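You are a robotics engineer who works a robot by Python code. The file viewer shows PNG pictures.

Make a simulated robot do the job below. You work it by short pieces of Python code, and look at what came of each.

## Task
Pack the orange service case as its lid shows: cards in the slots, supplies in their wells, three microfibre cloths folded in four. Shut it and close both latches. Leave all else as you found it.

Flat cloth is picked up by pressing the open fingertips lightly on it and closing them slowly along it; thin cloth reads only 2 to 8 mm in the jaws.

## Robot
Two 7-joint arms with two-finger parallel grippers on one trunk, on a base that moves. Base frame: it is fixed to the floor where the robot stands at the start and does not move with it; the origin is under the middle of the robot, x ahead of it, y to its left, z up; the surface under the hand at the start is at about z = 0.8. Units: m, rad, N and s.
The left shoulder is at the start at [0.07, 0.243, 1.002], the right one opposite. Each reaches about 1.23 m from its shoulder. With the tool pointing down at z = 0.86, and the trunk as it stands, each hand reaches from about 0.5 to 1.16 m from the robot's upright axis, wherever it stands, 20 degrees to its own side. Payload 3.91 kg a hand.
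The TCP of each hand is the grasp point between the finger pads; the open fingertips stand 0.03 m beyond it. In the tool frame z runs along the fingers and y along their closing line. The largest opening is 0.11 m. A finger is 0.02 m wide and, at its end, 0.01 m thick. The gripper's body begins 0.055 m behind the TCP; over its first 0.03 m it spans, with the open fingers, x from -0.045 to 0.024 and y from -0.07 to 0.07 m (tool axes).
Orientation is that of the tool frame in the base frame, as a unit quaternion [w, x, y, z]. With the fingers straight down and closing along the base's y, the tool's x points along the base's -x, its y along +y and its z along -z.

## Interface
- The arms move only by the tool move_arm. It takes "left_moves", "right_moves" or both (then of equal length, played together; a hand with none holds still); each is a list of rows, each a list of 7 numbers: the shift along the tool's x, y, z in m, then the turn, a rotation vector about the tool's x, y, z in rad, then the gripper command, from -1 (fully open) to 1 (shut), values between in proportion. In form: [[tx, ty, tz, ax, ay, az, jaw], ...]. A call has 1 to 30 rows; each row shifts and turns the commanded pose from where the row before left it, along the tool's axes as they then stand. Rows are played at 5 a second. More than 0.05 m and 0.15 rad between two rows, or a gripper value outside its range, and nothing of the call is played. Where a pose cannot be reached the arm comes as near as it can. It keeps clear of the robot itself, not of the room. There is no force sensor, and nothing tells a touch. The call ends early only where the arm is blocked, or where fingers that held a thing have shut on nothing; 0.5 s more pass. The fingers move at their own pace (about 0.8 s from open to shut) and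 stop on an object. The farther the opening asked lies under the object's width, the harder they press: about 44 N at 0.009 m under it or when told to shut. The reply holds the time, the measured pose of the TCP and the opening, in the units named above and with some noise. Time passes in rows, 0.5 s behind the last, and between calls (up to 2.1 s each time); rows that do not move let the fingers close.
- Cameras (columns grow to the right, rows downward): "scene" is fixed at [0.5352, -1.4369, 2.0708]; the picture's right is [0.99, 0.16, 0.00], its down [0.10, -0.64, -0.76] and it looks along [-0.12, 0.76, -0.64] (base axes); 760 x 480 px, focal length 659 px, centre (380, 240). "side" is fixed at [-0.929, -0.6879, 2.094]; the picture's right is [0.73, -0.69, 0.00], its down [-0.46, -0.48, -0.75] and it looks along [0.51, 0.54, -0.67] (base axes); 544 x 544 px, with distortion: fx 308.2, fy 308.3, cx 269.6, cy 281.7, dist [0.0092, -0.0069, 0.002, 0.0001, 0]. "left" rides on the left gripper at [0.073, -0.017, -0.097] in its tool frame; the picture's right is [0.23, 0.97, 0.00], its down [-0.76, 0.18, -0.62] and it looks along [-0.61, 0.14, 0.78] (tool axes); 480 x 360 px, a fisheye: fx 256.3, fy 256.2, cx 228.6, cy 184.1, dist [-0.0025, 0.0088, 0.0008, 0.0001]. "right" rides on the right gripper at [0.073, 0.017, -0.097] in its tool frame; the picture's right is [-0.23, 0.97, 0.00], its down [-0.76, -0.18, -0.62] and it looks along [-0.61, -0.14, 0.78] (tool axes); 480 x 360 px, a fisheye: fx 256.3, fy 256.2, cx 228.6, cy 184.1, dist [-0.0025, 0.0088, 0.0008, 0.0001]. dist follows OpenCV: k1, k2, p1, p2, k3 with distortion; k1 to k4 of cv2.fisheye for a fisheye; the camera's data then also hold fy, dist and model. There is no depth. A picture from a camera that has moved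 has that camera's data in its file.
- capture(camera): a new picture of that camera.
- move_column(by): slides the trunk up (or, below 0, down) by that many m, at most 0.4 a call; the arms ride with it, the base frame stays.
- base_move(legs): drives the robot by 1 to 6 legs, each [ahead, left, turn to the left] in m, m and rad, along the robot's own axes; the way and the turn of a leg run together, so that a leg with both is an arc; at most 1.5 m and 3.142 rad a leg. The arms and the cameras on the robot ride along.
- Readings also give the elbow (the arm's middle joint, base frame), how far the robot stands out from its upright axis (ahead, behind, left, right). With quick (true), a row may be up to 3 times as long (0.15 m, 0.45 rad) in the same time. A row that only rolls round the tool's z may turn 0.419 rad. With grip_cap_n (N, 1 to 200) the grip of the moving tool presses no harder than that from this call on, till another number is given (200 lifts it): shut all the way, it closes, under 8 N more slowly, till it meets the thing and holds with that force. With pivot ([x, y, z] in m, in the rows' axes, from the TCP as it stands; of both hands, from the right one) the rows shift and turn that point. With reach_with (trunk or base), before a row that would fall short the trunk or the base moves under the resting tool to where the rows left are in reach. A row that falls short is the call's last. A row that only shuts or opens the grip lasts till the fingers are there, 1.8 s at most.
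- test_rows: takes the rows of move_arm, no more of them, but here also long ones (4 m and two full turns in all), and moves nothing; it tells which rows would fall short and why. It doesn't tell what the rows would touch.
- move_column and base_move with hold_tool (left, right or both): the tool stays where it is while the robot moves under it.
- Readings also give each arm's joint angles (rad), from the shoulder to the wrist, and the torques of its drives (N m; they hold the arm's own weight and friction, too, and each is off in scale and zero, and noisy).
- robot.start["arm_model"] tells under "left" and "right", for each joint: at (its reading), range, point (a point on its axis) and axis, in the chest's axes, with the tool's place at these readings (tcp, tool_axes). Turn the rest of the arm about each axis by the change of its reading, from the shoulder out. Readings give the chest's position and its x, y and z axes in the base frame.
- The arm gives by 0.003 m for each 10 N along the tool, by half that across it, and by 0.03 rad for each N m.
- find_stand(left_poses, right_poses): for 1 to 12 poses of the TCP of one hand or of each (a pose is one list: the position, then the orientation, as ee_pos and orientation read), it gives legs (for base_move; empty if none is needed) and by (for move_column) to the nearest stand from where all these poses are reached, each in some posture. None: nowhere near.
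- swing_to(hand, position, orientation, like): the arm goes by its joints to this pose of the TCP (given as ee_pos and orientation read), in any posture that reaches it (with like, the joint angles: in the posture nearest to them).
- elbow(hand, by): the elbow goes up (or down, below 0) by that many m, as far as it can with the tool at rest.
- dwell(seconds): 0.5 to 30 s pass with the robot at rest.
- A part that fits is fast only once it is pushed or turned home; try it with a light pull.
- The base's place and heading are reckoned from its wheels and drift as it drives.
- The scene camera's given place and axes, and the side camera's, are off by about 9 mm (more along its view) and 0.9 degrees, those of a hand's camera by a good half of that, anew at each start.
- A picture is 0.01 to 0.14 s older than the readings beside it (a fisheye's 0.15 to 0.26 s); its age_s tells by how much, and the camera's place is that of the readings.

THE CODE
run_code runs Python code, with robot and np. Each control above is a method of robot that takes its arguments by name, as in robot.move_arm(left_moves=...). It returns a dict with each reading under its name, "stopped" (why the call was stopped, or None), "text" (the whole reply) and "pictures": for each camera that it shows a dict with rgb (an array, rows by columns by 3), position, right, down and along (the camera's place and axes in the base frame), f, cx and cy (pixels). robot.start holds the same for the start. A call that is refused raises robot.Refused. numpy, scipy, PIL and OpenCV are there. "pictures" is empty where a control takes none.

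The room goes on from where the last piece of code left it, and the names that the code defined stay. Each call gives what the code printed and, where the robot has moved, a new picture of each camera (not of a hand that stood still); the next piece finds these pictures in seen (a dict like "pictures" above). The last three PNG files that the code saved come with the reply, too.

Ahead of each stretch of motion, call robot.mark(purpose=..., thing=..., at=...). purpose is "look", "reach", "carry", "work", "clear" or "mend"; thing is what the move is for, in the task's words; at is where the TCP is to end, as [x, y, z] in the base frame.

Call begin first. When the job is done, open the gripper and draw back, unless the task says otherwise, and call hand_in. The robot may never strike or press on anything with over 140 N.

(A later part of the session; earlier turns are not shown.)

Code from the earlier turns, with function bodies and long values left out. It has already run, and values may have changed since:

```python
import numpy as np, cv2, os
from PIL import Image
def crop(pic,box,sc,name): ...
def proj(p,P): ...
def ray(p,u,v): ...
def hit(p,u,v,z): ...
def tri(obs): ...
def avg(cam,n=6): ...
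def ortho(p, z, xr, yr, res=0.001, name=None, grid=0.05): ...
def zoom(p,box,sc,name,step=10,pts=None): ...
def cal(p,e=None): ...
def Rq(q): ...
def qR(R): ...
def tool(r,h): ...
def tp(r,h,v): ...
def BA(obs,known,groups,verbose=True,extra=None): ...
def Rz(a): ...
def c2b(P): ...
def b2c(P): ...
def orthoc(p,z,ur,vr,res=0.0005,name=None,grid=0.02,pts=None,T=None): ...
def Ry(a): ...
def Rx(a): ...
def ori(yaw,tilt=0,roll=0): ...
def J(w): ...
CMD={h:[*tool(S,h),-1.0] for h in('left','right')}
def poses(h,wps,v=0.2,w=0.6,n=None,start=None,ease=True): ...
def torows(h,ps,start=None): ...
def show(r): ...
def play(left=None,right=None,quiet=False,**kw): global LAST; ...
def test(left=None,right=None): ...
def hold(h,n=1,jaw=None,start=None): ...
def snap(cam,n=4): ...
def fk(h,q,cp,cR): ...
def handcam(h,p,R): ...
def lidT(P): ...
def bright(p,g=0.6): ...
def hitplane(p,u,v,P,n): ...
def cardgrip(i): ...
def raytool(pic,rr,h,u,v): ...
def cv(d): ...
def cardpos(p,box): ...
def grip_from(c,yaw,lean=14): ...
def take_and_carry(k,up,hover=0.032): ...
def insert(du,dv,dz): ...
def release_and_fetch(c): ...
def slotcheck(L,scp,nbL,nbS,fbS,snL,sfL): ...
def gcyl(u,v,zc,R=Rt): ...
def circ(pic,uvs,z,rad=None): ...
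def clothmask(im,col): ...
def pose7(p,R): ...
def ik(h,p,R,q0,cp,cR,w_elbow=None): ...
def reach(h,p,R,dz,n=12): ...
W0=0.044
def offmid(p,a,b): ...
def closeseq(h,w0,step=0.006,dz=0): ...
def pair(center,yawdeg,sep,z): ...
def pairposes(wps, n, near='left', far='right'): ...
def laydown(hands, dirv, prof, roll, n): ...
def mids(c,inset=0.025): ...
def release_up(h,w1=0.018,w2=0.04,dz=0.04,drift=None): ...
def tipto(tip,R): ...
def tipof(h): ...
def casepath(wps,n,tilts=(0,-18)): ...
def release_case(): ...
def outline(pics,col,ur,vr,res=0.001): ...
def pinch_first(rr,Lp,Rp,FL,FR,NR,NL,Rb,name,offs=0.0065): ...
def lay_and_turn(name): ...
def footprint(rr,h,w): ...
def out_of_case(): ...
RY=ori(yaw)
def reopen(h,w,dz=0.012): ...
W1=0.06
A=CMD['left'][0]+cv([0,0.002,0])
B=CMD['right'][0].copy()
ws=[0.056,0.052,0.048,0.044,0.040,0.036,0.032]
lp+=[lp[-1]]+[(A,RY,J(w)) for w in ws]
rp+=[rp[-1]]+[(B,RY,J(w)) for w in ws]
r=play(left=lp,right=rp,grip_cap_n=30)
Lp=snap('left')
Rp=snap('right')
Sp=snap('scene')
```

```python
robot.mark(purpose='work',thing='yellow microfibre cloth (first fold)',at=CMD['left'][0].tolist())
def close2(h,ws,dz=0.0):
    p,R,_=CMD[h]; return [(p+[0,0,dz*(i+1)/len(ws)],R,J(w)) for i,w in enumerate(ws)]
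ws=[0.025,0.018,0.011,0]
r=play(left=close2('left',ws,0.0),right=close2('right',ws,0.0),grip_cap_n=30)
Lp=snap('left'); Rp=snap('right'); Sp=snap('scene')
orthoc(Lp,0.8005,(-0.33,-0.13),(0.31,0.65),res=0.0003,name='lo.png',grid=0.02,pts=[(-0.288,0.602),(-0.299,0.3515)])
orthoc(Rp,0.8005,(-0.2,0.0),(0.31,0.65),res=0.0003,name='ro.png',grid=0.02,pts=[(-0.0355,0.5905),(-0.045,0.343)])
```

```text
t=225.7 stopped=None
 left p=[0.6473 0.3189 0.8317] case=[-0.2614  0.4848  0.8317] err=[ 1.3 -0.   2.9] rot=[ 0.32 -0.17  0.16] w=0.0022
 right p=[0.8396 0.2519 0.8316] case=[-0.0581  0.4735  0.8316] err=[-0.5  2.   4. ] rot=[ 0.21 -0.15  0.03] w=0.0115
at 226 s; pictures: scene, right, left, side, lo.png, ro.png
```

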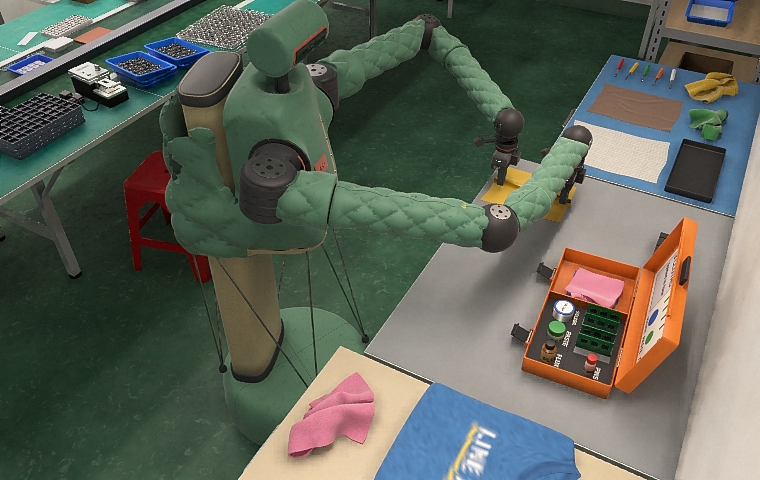

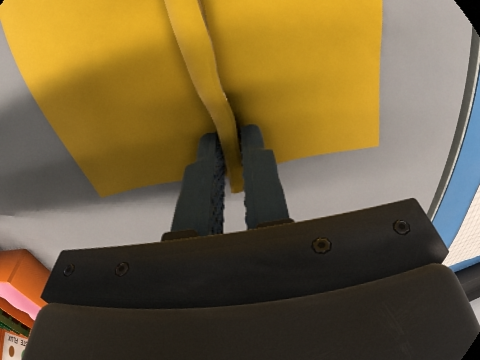

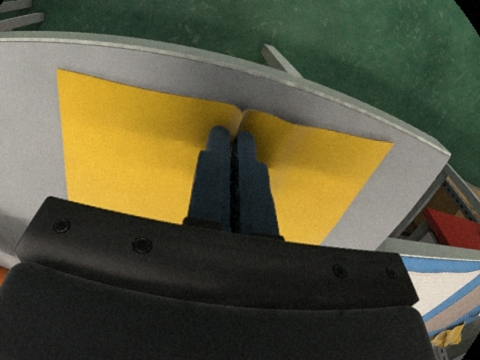

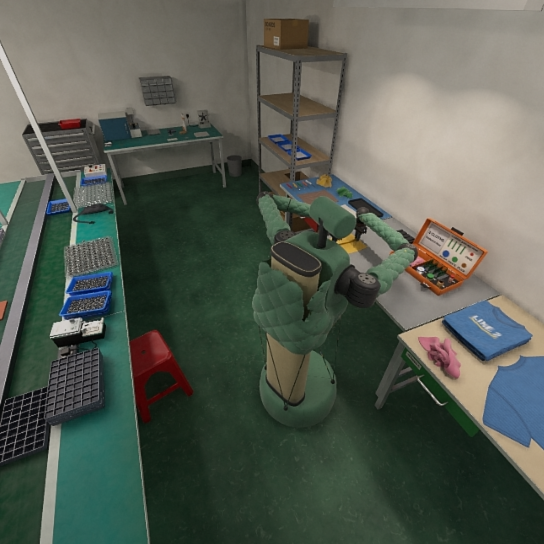

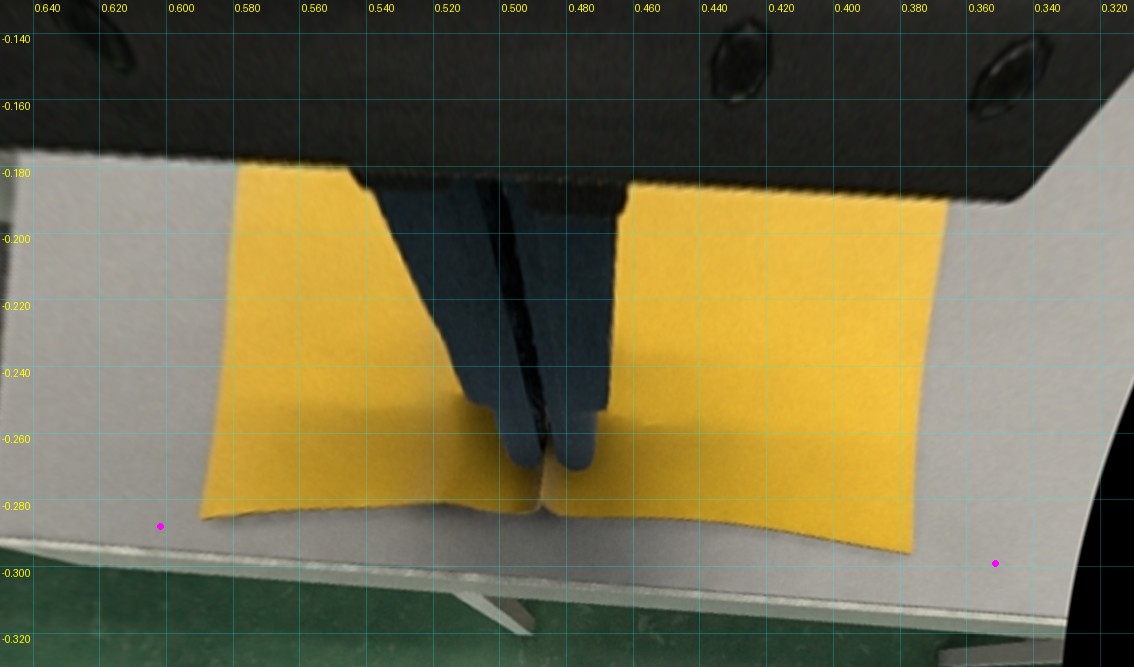

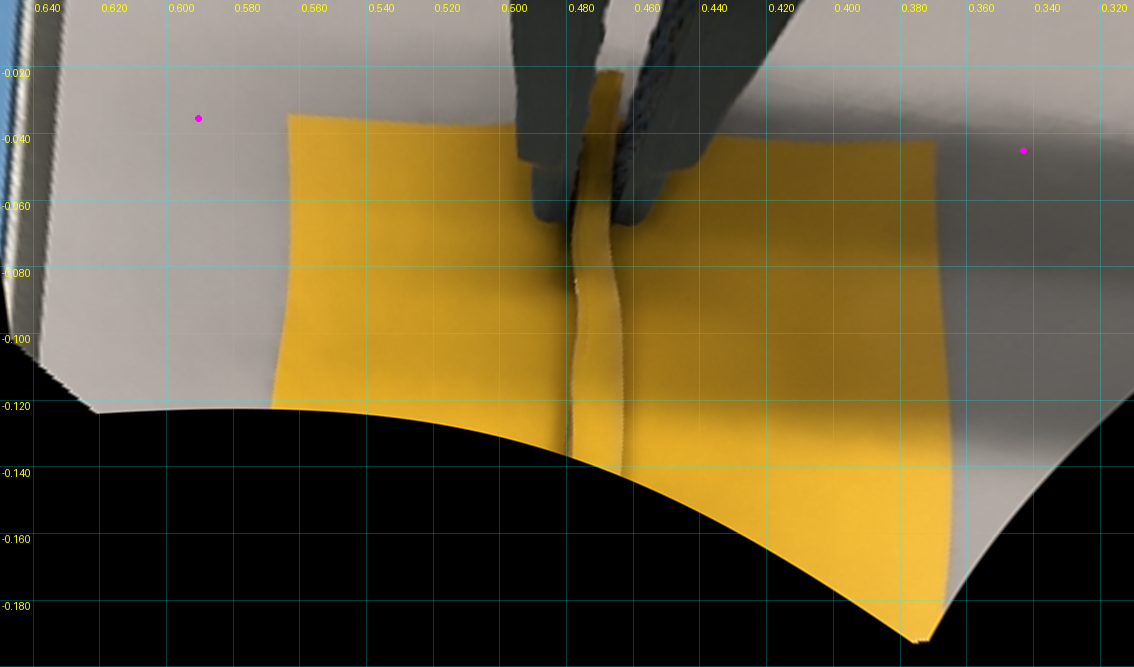

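```python
r=play(left=hold('left',1),right=hold('right',1),grip_cap_n=30)
if 0.0015<r['right_grip_width']<0.005 and r['left_grip_width']>0.0015:
    c0=b2c((CMD['left'][0]+CMD['right'][0])/2); print(c0)
    pp=pairposes([(c2b([c0[0],c0[1],0]),-18.7,0.88),(c2b([c0[0]-0.008,c0[1]-0.02,0]),-18.9,0.945),(c2b([-0.183,0.36,0]),-19.2,0.965),(c2b([-0.187,0.15,0]),-19.4,0.962)],n=22)
    t=test(**pp)
    if 'every row' in t['text']:
        robot.mark(purpose='carry',thing='yellow microfibre cloth',at=pp['left'][-1][0].tolist())
        r=play(**pp)
Lp=snap('left'); Rp=snap('right'); Sp=snap('scene')
Image.fromarray(np.hstack([Lp['rgb'],Rp['rgb']])).resize((1920,720),Image.BICUBIC).save('lr.png')
zoom(Sp,(420,170,620,340),6,'s.png')
```

```text
t=226.0 stopped=None
 left p=[0.6473 0.3189 0.8317] case=[-0.2614  0.4848  0.8317] err=[ 1.3 -0.   2.9] rot=[ 0.32 -0.17  0.03] w=0.0022
 right p=[0.8396 0.2519 0.8316] case=[-0.0581  0.4735  0.8316] err=[-0.5  2.   4. ] rot=[ 0.34 -0.06  0.03] w=0.0115
at 226 s; pictures: scene, side, lr.png, s.png
```

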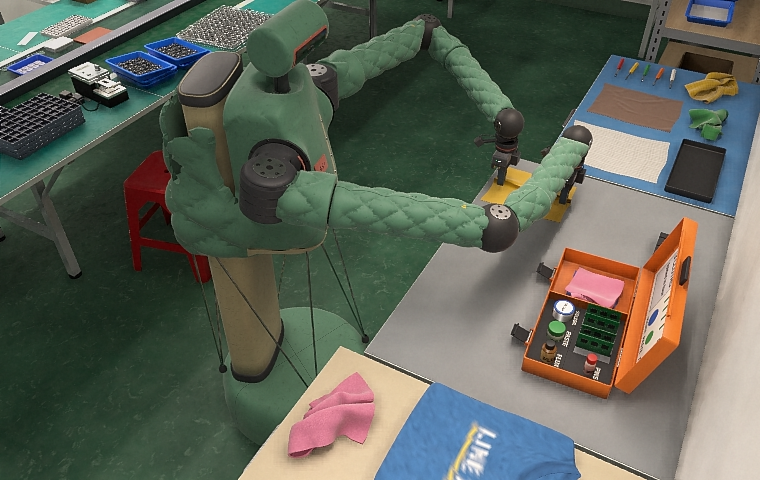

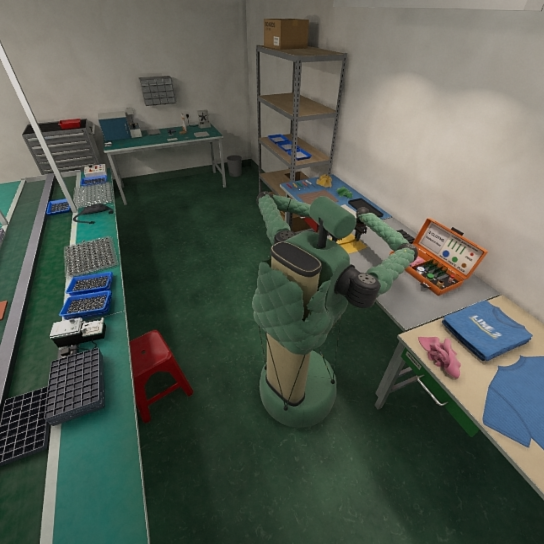

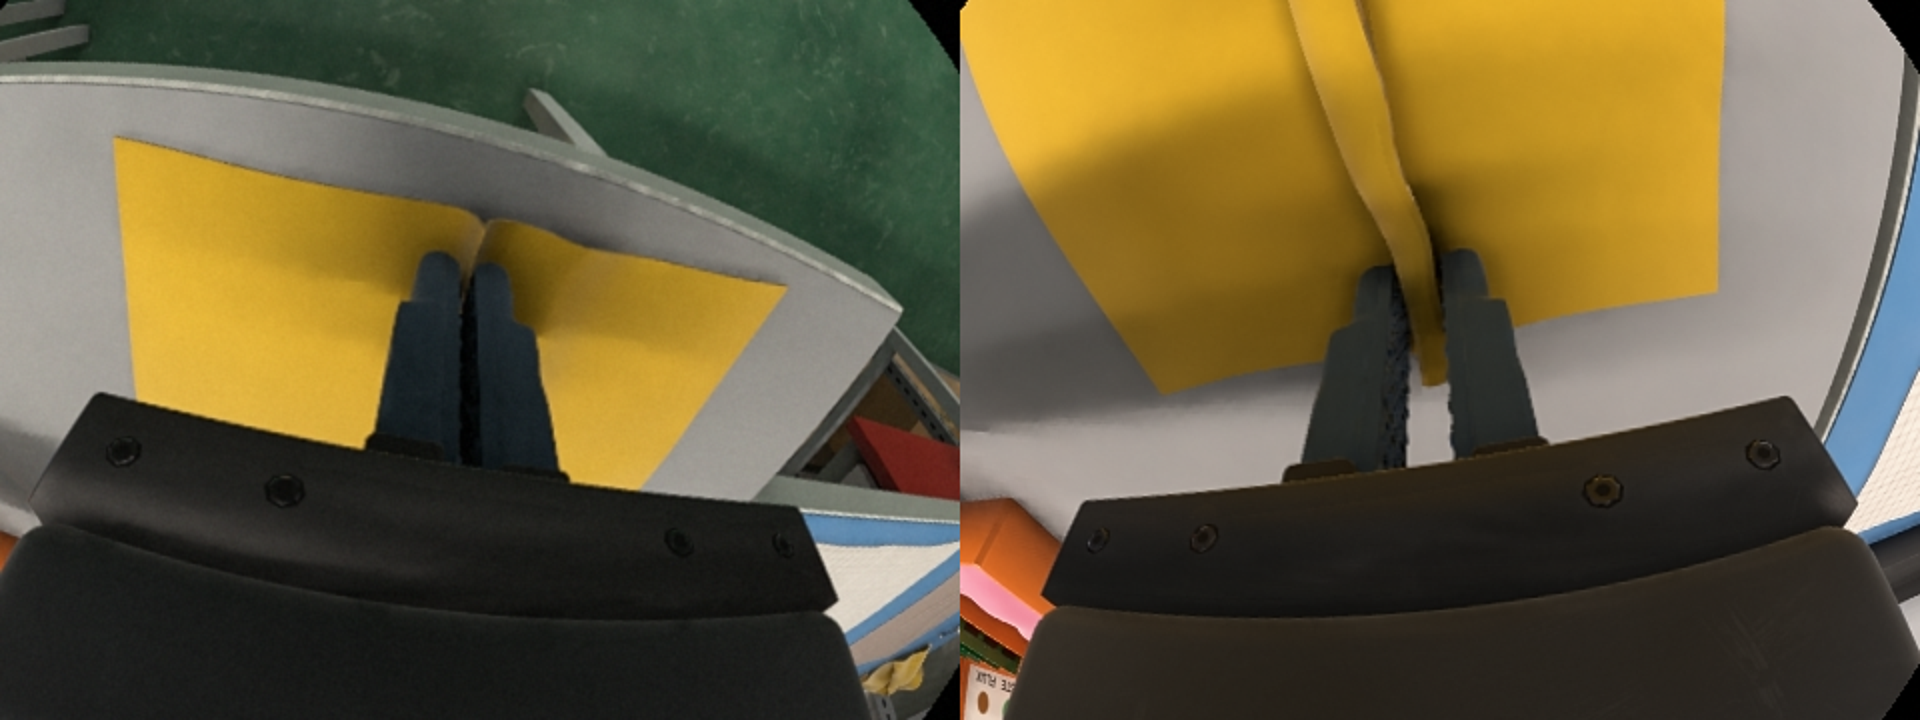

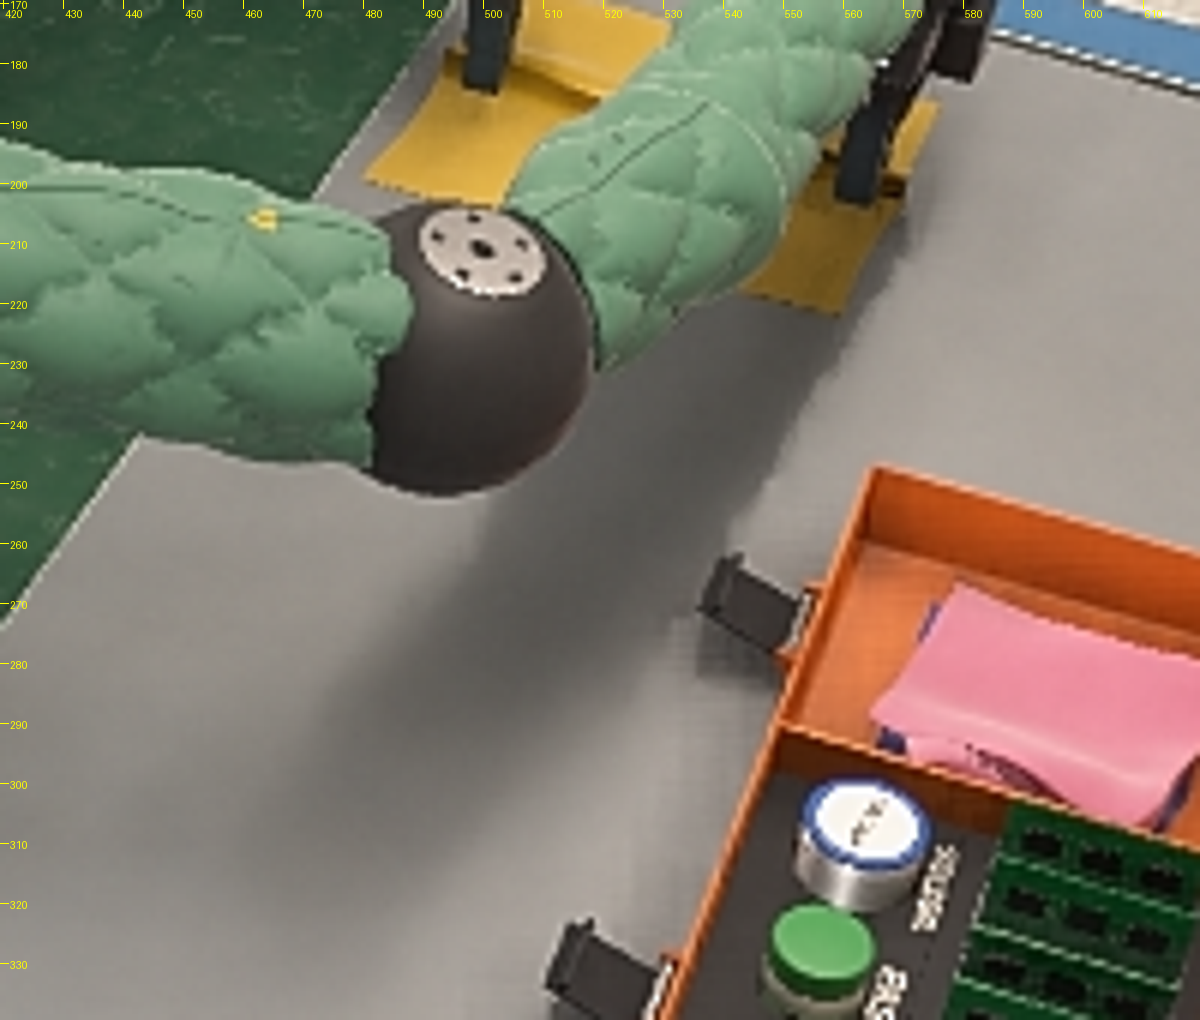

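```python
robot.mark(purpose='work',thing='yellow microfibre cloth (first fold)',at=(CMD['left'][0]+[0,0,0.022]).tolist())
def up(h,dzs): 
    p,R,j=CMD[h]; return [(p+[0,0,dz],R,j) for dz in dzs]
dzs=[0.001,0.002,0.003,0.005,0.012,0.022]
r=play(left=up('left',dzs),right=up('right',dzs),grip_cap_n=200)
Lp=snap('left'); Rp=snap('right'); Sp=snap('scene')
Image.fromarray(np.hstack([Lp['rgb'],Rp['rgb']])).resize((1920,720),Image.BICUBIC).save('lr.png')
zoom(Sp,(460,140,600,240),8,'s.png')
```

```text
t=227.7 stopped=None
 left p=[0.6469 0.3186 0.852 ] case=[-0.2617  0.4844  0.852 ] err=[ 0.9 -0.3  1.2] rot=[0.   0.   0.03] w=0.0022
 right p=[0.8393 0.2515 0.8515] case=[-0.0583  0.473   0.8515] err=[-0.8  1.6  1.9] rot=[ 0.34 -0.06  0.03] w=0.0086
at 228 s; pictures: scene, right, left, side, lr.png, s.png
```

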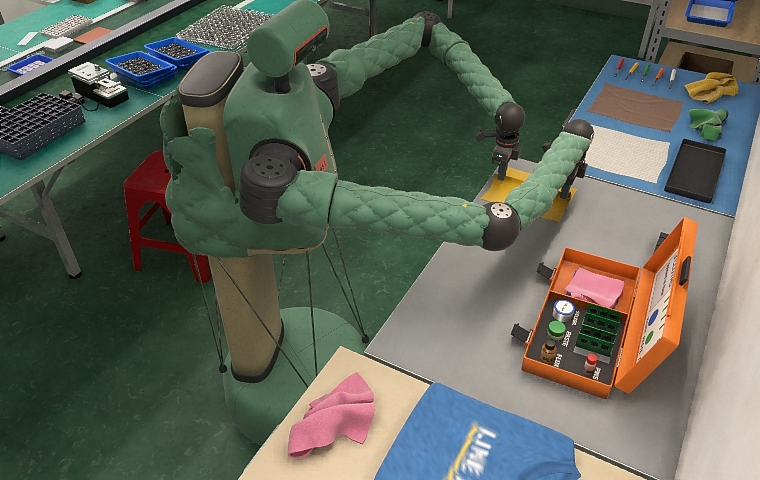

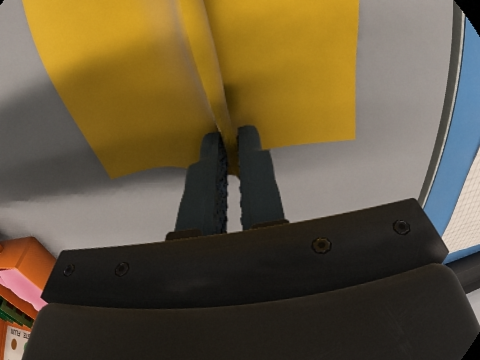

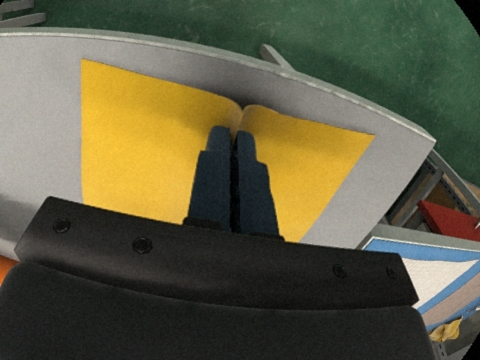

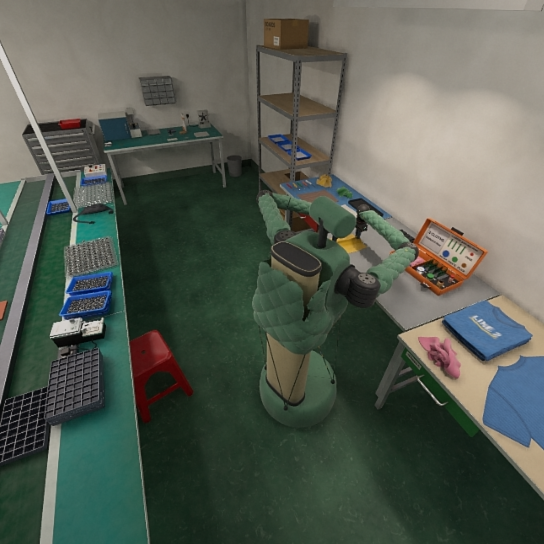

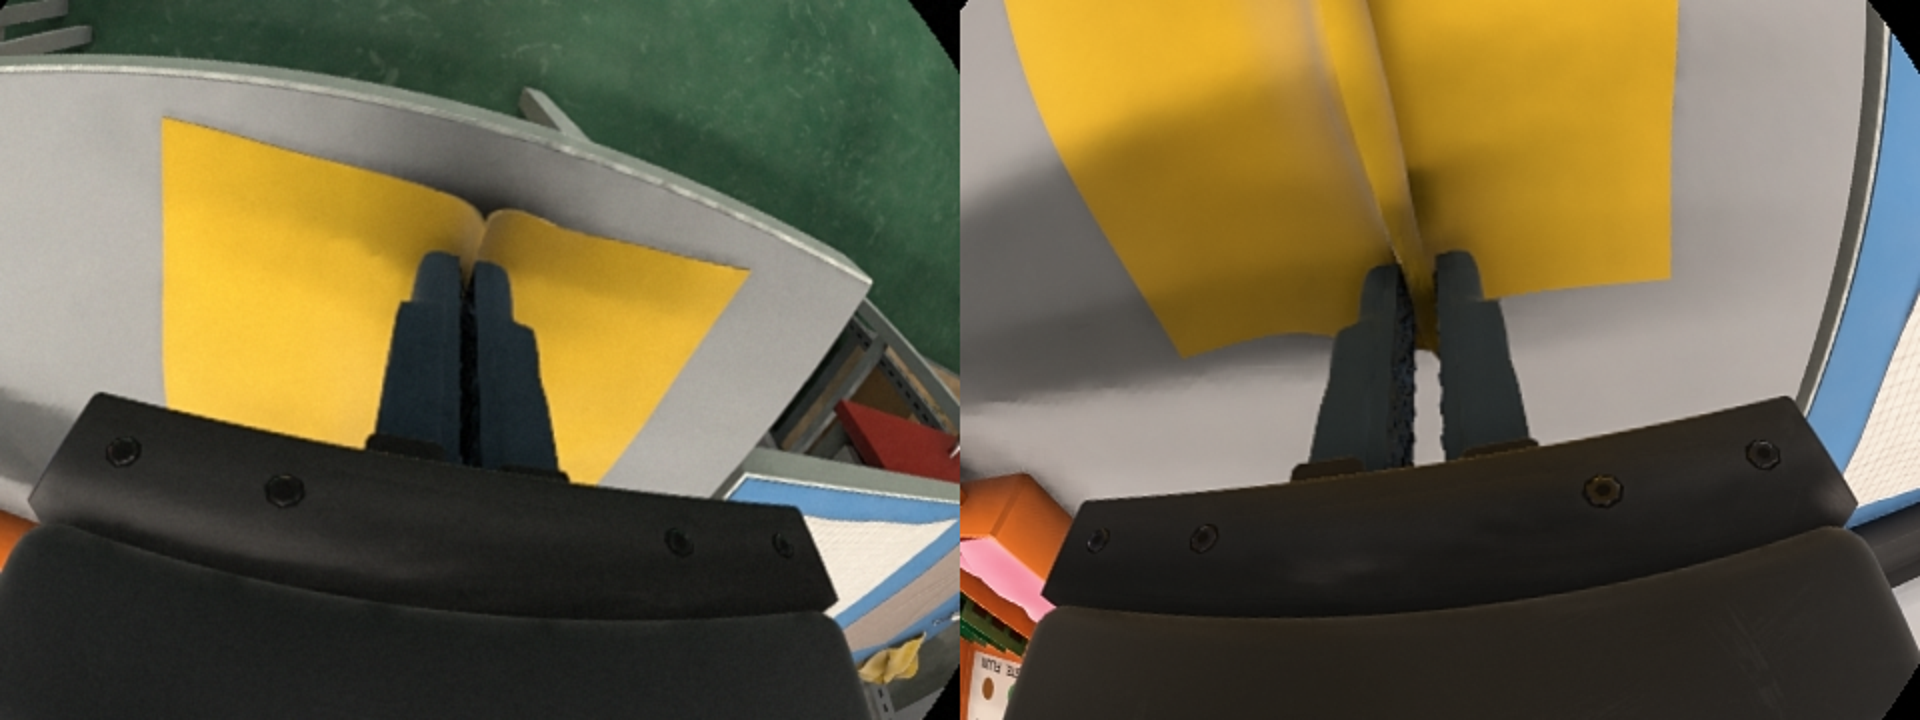

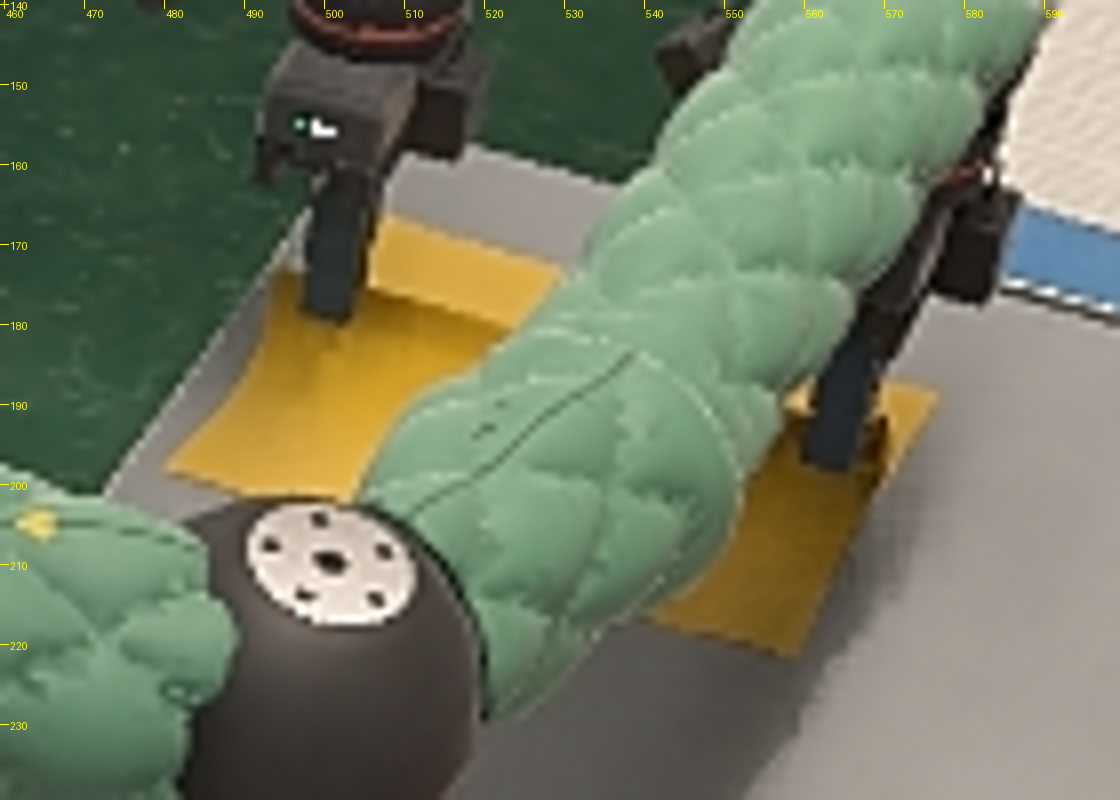

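```python
Rp=snap('right',8)
Image.fromarray(Rp['rgb']).crop((180,90,290,210)).resize((880,960),Image.BICUBIC).point(lambda x:min(255,int(x*1.6))).save('z.png')
zoom(Sp,(545,170,590,225),20,'s.png')
orthoc(Rp,0.8005,(-0.2,0.0),(0.31,0.65),res=0.0003,name='ro.png',grid=0.02,pts=[(-0.034,0.5635),(-0.042,0.369)])
c=cal(Sp); cr=cal(Rp)
print(b2c(tri([(c,569,192.5),(cr,233,174)])[0] if isinstance(tri([(c,569,192.5),(cr,233,174)]),tuple) else tri([(c,569,192.5),(cr,233,174)])))
```

```text
[-0.0481  0.4719  0.839 ]
at 228 s; pictures: z.png, s.png, ro.png
```

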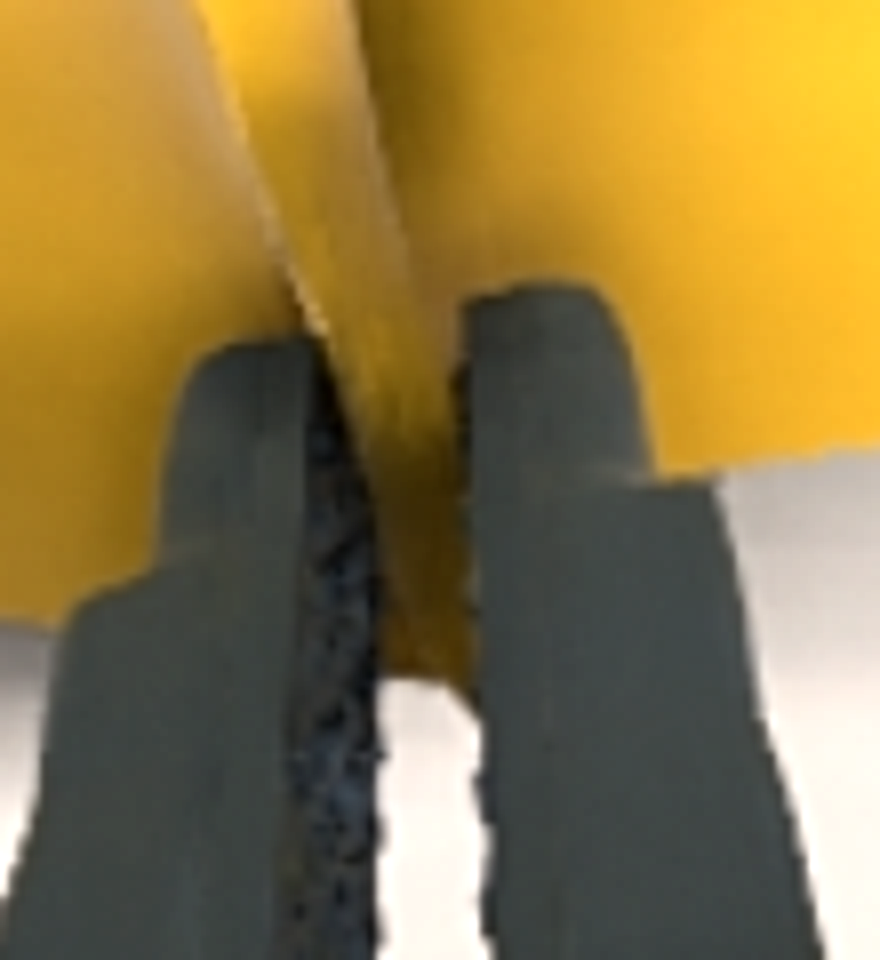

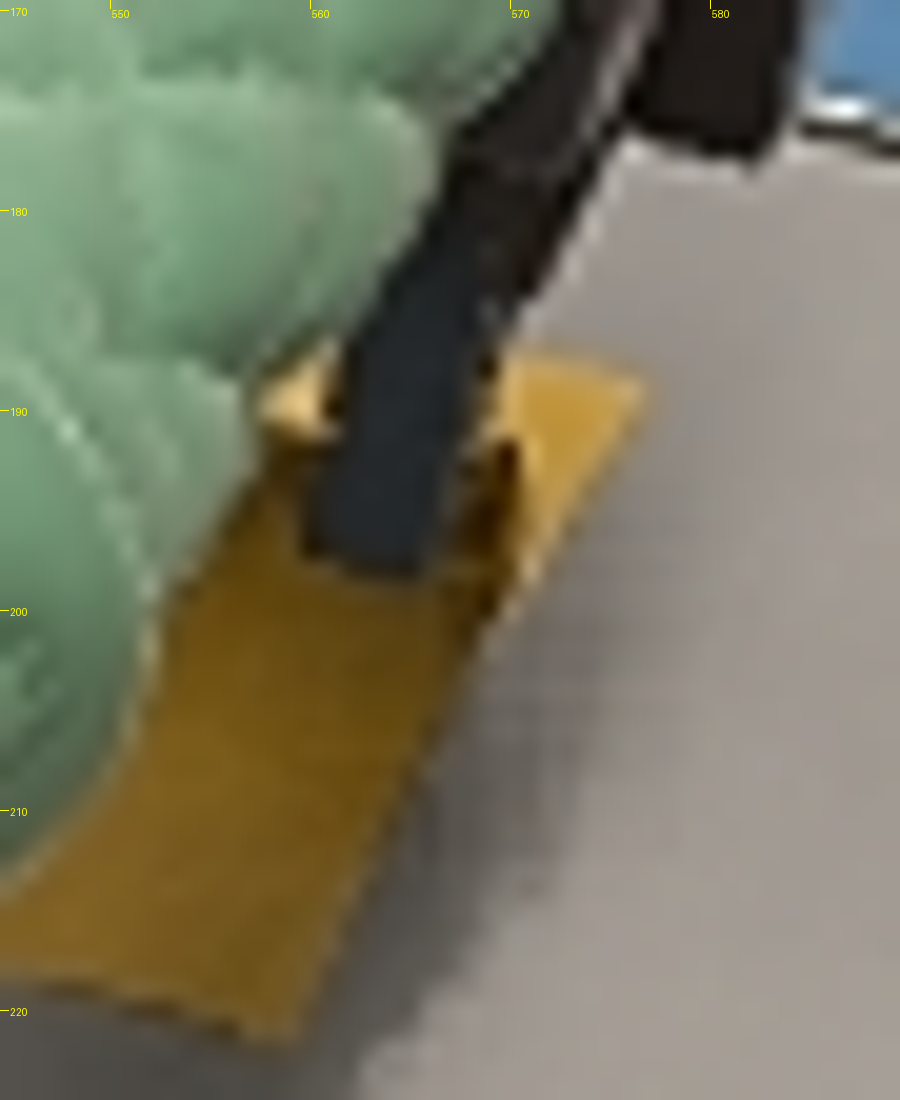

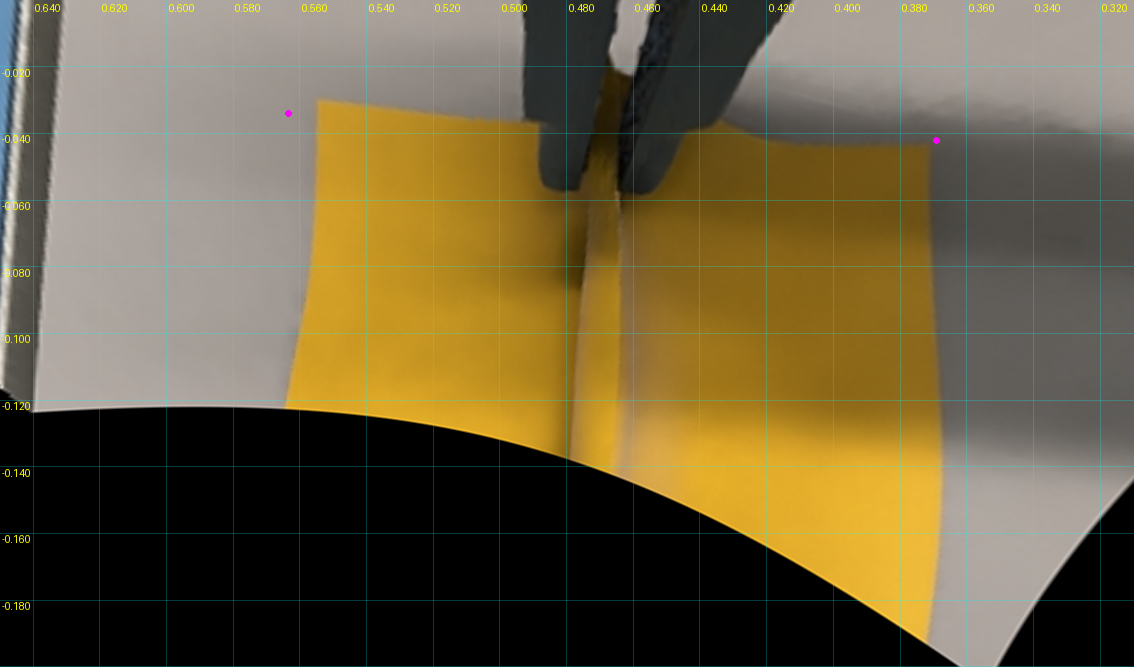

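```python
c0=b2c((CMD['left'][0]+CMD['right'][0])/2); print(c0)
pp=pairposes([(c2b([c0[0],c0[1],0]),-18.7,0.89),(c2b([c0[0]-0.008,c0[1]-0.02,0]),-18.9,0.948),(c2b([-0.183,0.36,0]),-19.2,0.967),(c2b([-0.187,0.15,0]),-19.4,0.963)],n=22)
t=test(**pp)
if 'every row' in t['text']:
    robot.mark(purpose='carry',thing='yellow microfibre cloth',at=pp['left'][-1][0].tolist())
    r=play(**pp)
Lp=snap('left'); Rp=snap('right'); Sp=snap('scene')
Image.fromarray(np.hstack([Lp['rgb'],Rp['rgb']])).resize((1920,720),Image.BICUBIC).save('lr.png')
zoom(Sp,(420,170,620,340),6,'s.png')
```

```text
[-0.1599  0.478   0.8502]
every row is in reach
t=233.3 stopped=None
 left p=[0.53   0.0117 0.9645] case=[-0.2893  0.1571  0.9645] err=[0.8 0.9 1.5] rot=[-0.02 -0.11 -0.01] w=0.0022
 right p=[ 0.7232 -0.0563  0.9647] case=[-0.0849  0.1451  0.9647] err=[-0.3  1.3  1.7] rot=[ 0.23 -0.04 -0.23] w=0.0086
at 234 s; pictures: scene, right, left, side, lr.png, s.png
```

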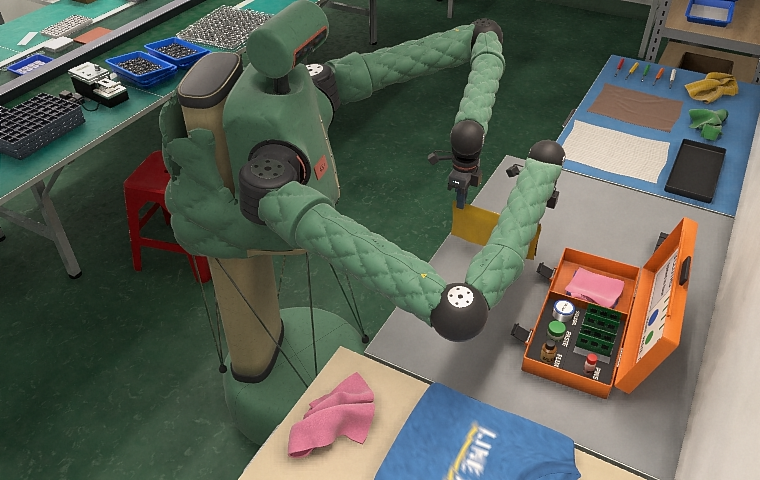

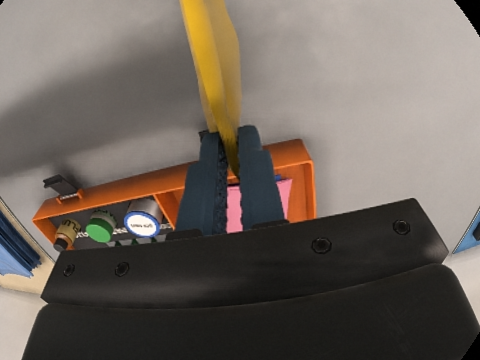

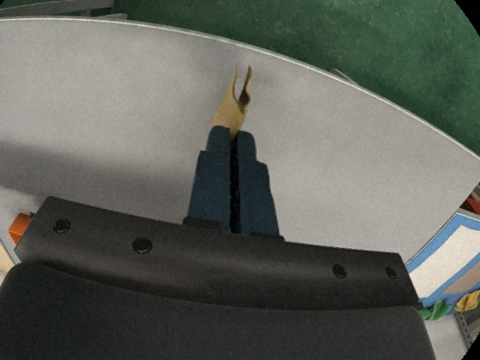

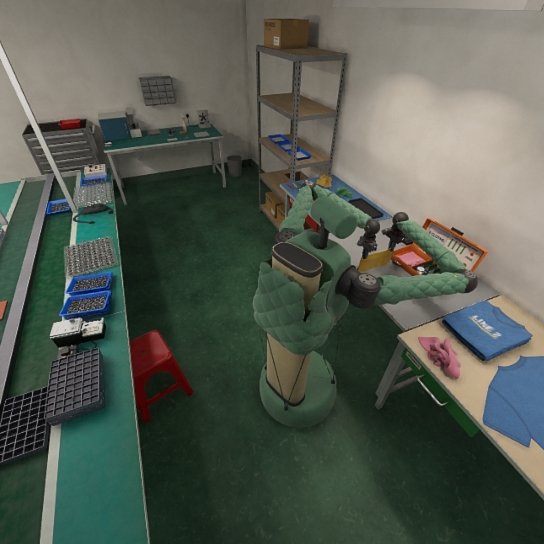

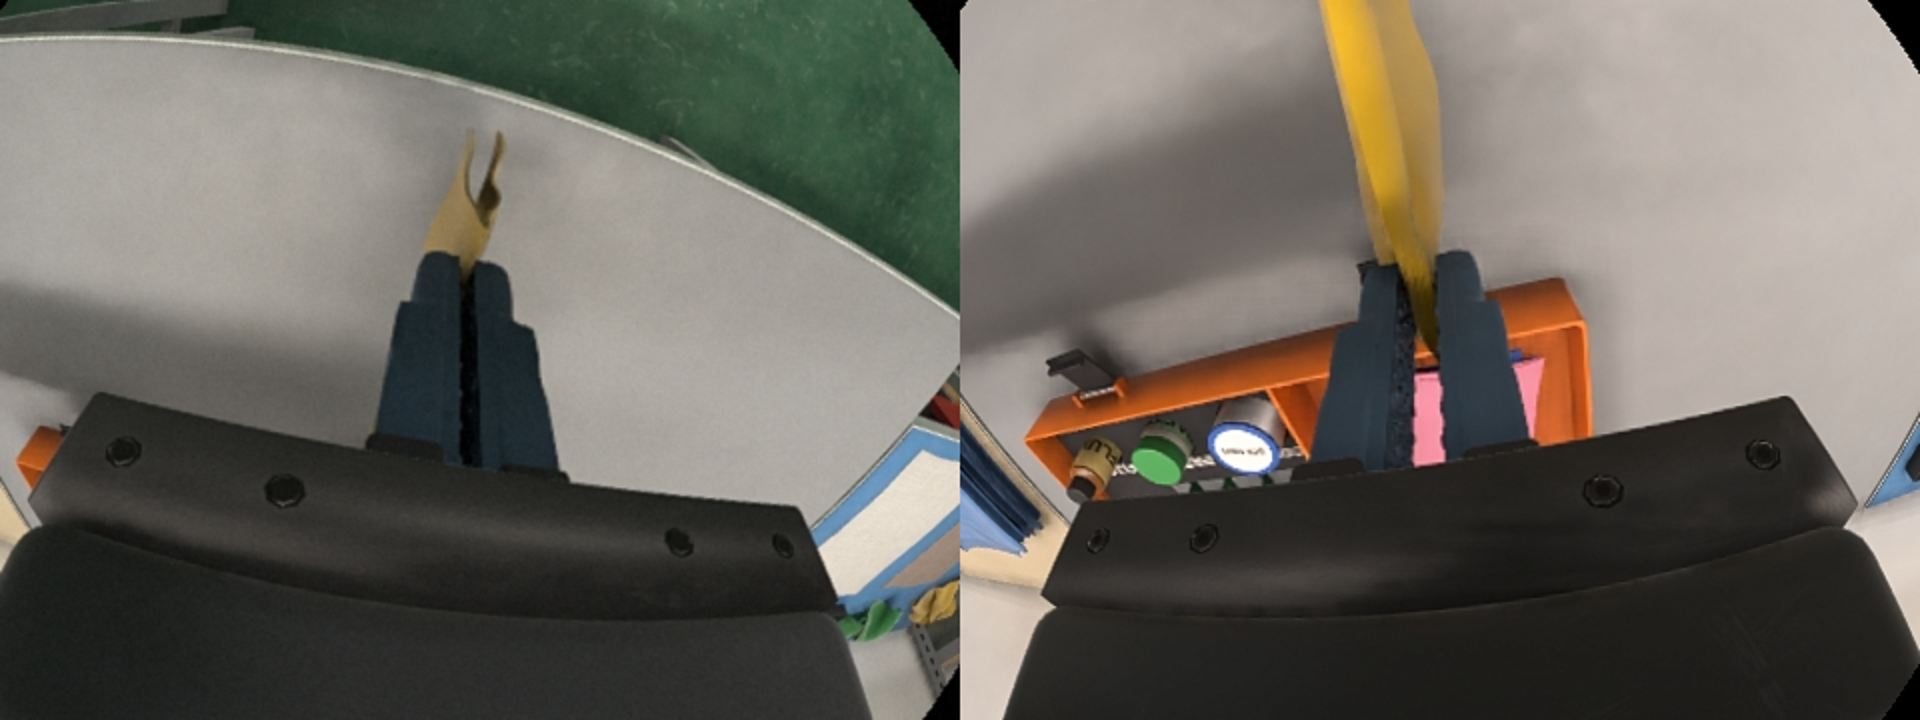

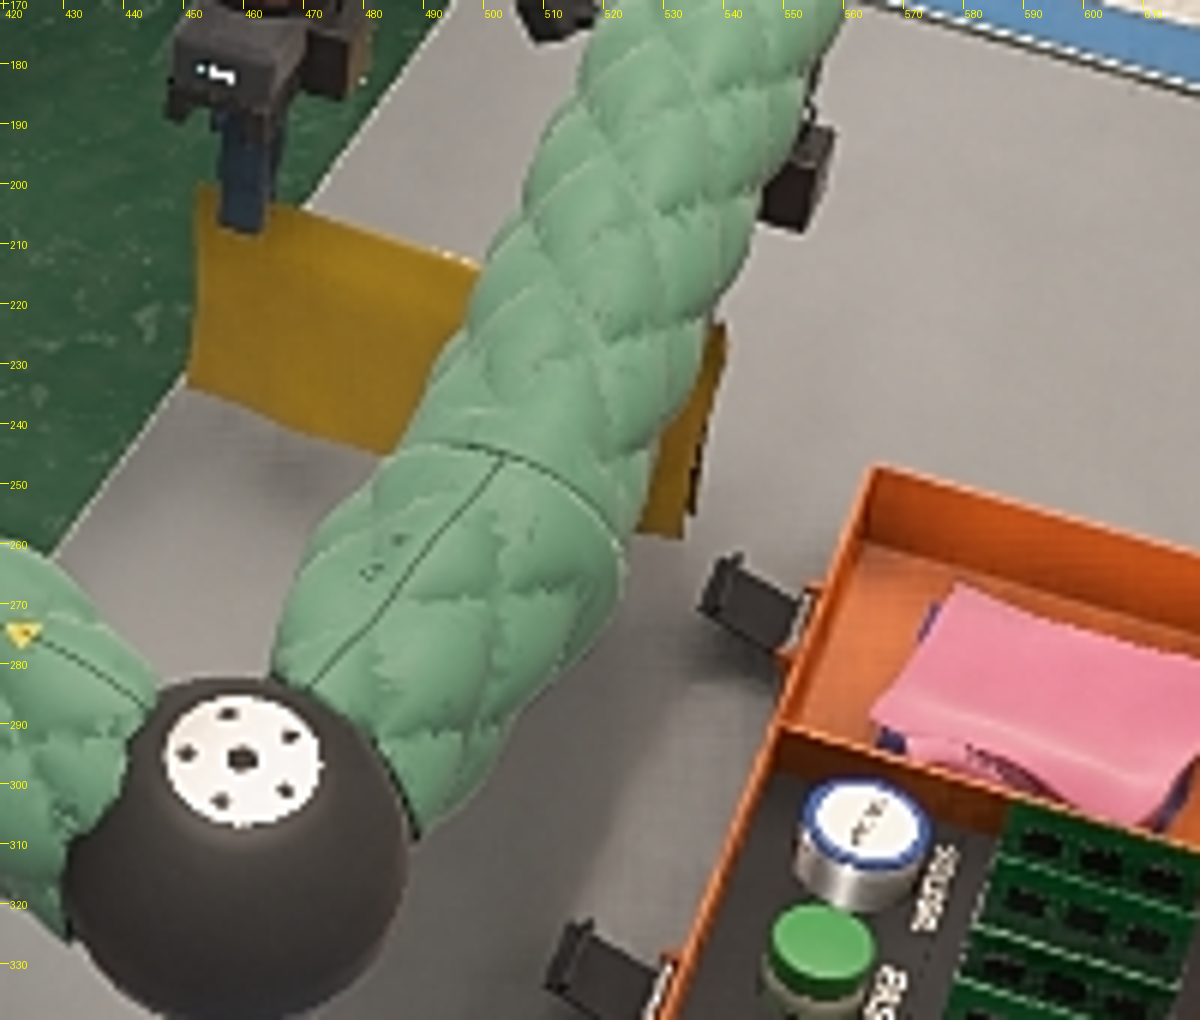

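```python
r,endc=lay_and_turn('yellow microfibre cloth')
Lp=snap('left'); Rp=snap('right'); Sp=snap('scene')
fp=footprint(r,'left',0.04)
orthoc(Lp,0.802,(-0.33,-0.05),(0.02,0.19),res=0.00025,name='lo.png',grid=0.01,pts=fp)
orthoc(Rp,0.804,(-0.33,-0.05),(-0.05,0.12),res=0.00025,name='ro.png',grid=0.01,pts=footprint(r,'right',W0))
Image.fromarray(np.hstack([Lp['rgb'],Rp['rgb']])).resize((1920,720),Image.BICUBIC).save('lr.png')
```

```text
tip end [-0.1953  0.0082  0.809 ]
t=237.8 stopped=None
 left p=[ 0.4792 -0.1323  0.8388] case=[-0.2984  0.0047  0.8388] err=[0.5 0.5 1.6] rot=[ 0.41 -0.24 -0.  ] w=0.0022
 right p=[ 0.6724 -0.2004  0.8404] case=[-0.0939 -0.0074  0.8404] err=[-0.6  0.8  3.2] rot=[ 0.2  -0.14 -0.35] w=0.0029
14 14
every row is in reach
t=247.3 stopped=None
 left p=[ 0.6158 -0.0409  0.8554] case=[-0.1923  0.1302  0.8554] err=[0.  0.  1.4] rot=[-0.03 -0.16  0.14] w=0.0403
 right p=[ 0.5785 -0.1686  0.8569] case=[-0.1929 -0.0028  0.8569] err=[-0.3  0.3  1.7] rot=[-0.04  0.03 -0.07] w=0.0436
at 247 s; pictures: scene, right, left, side, lo.png, ro.png, lr.png
```

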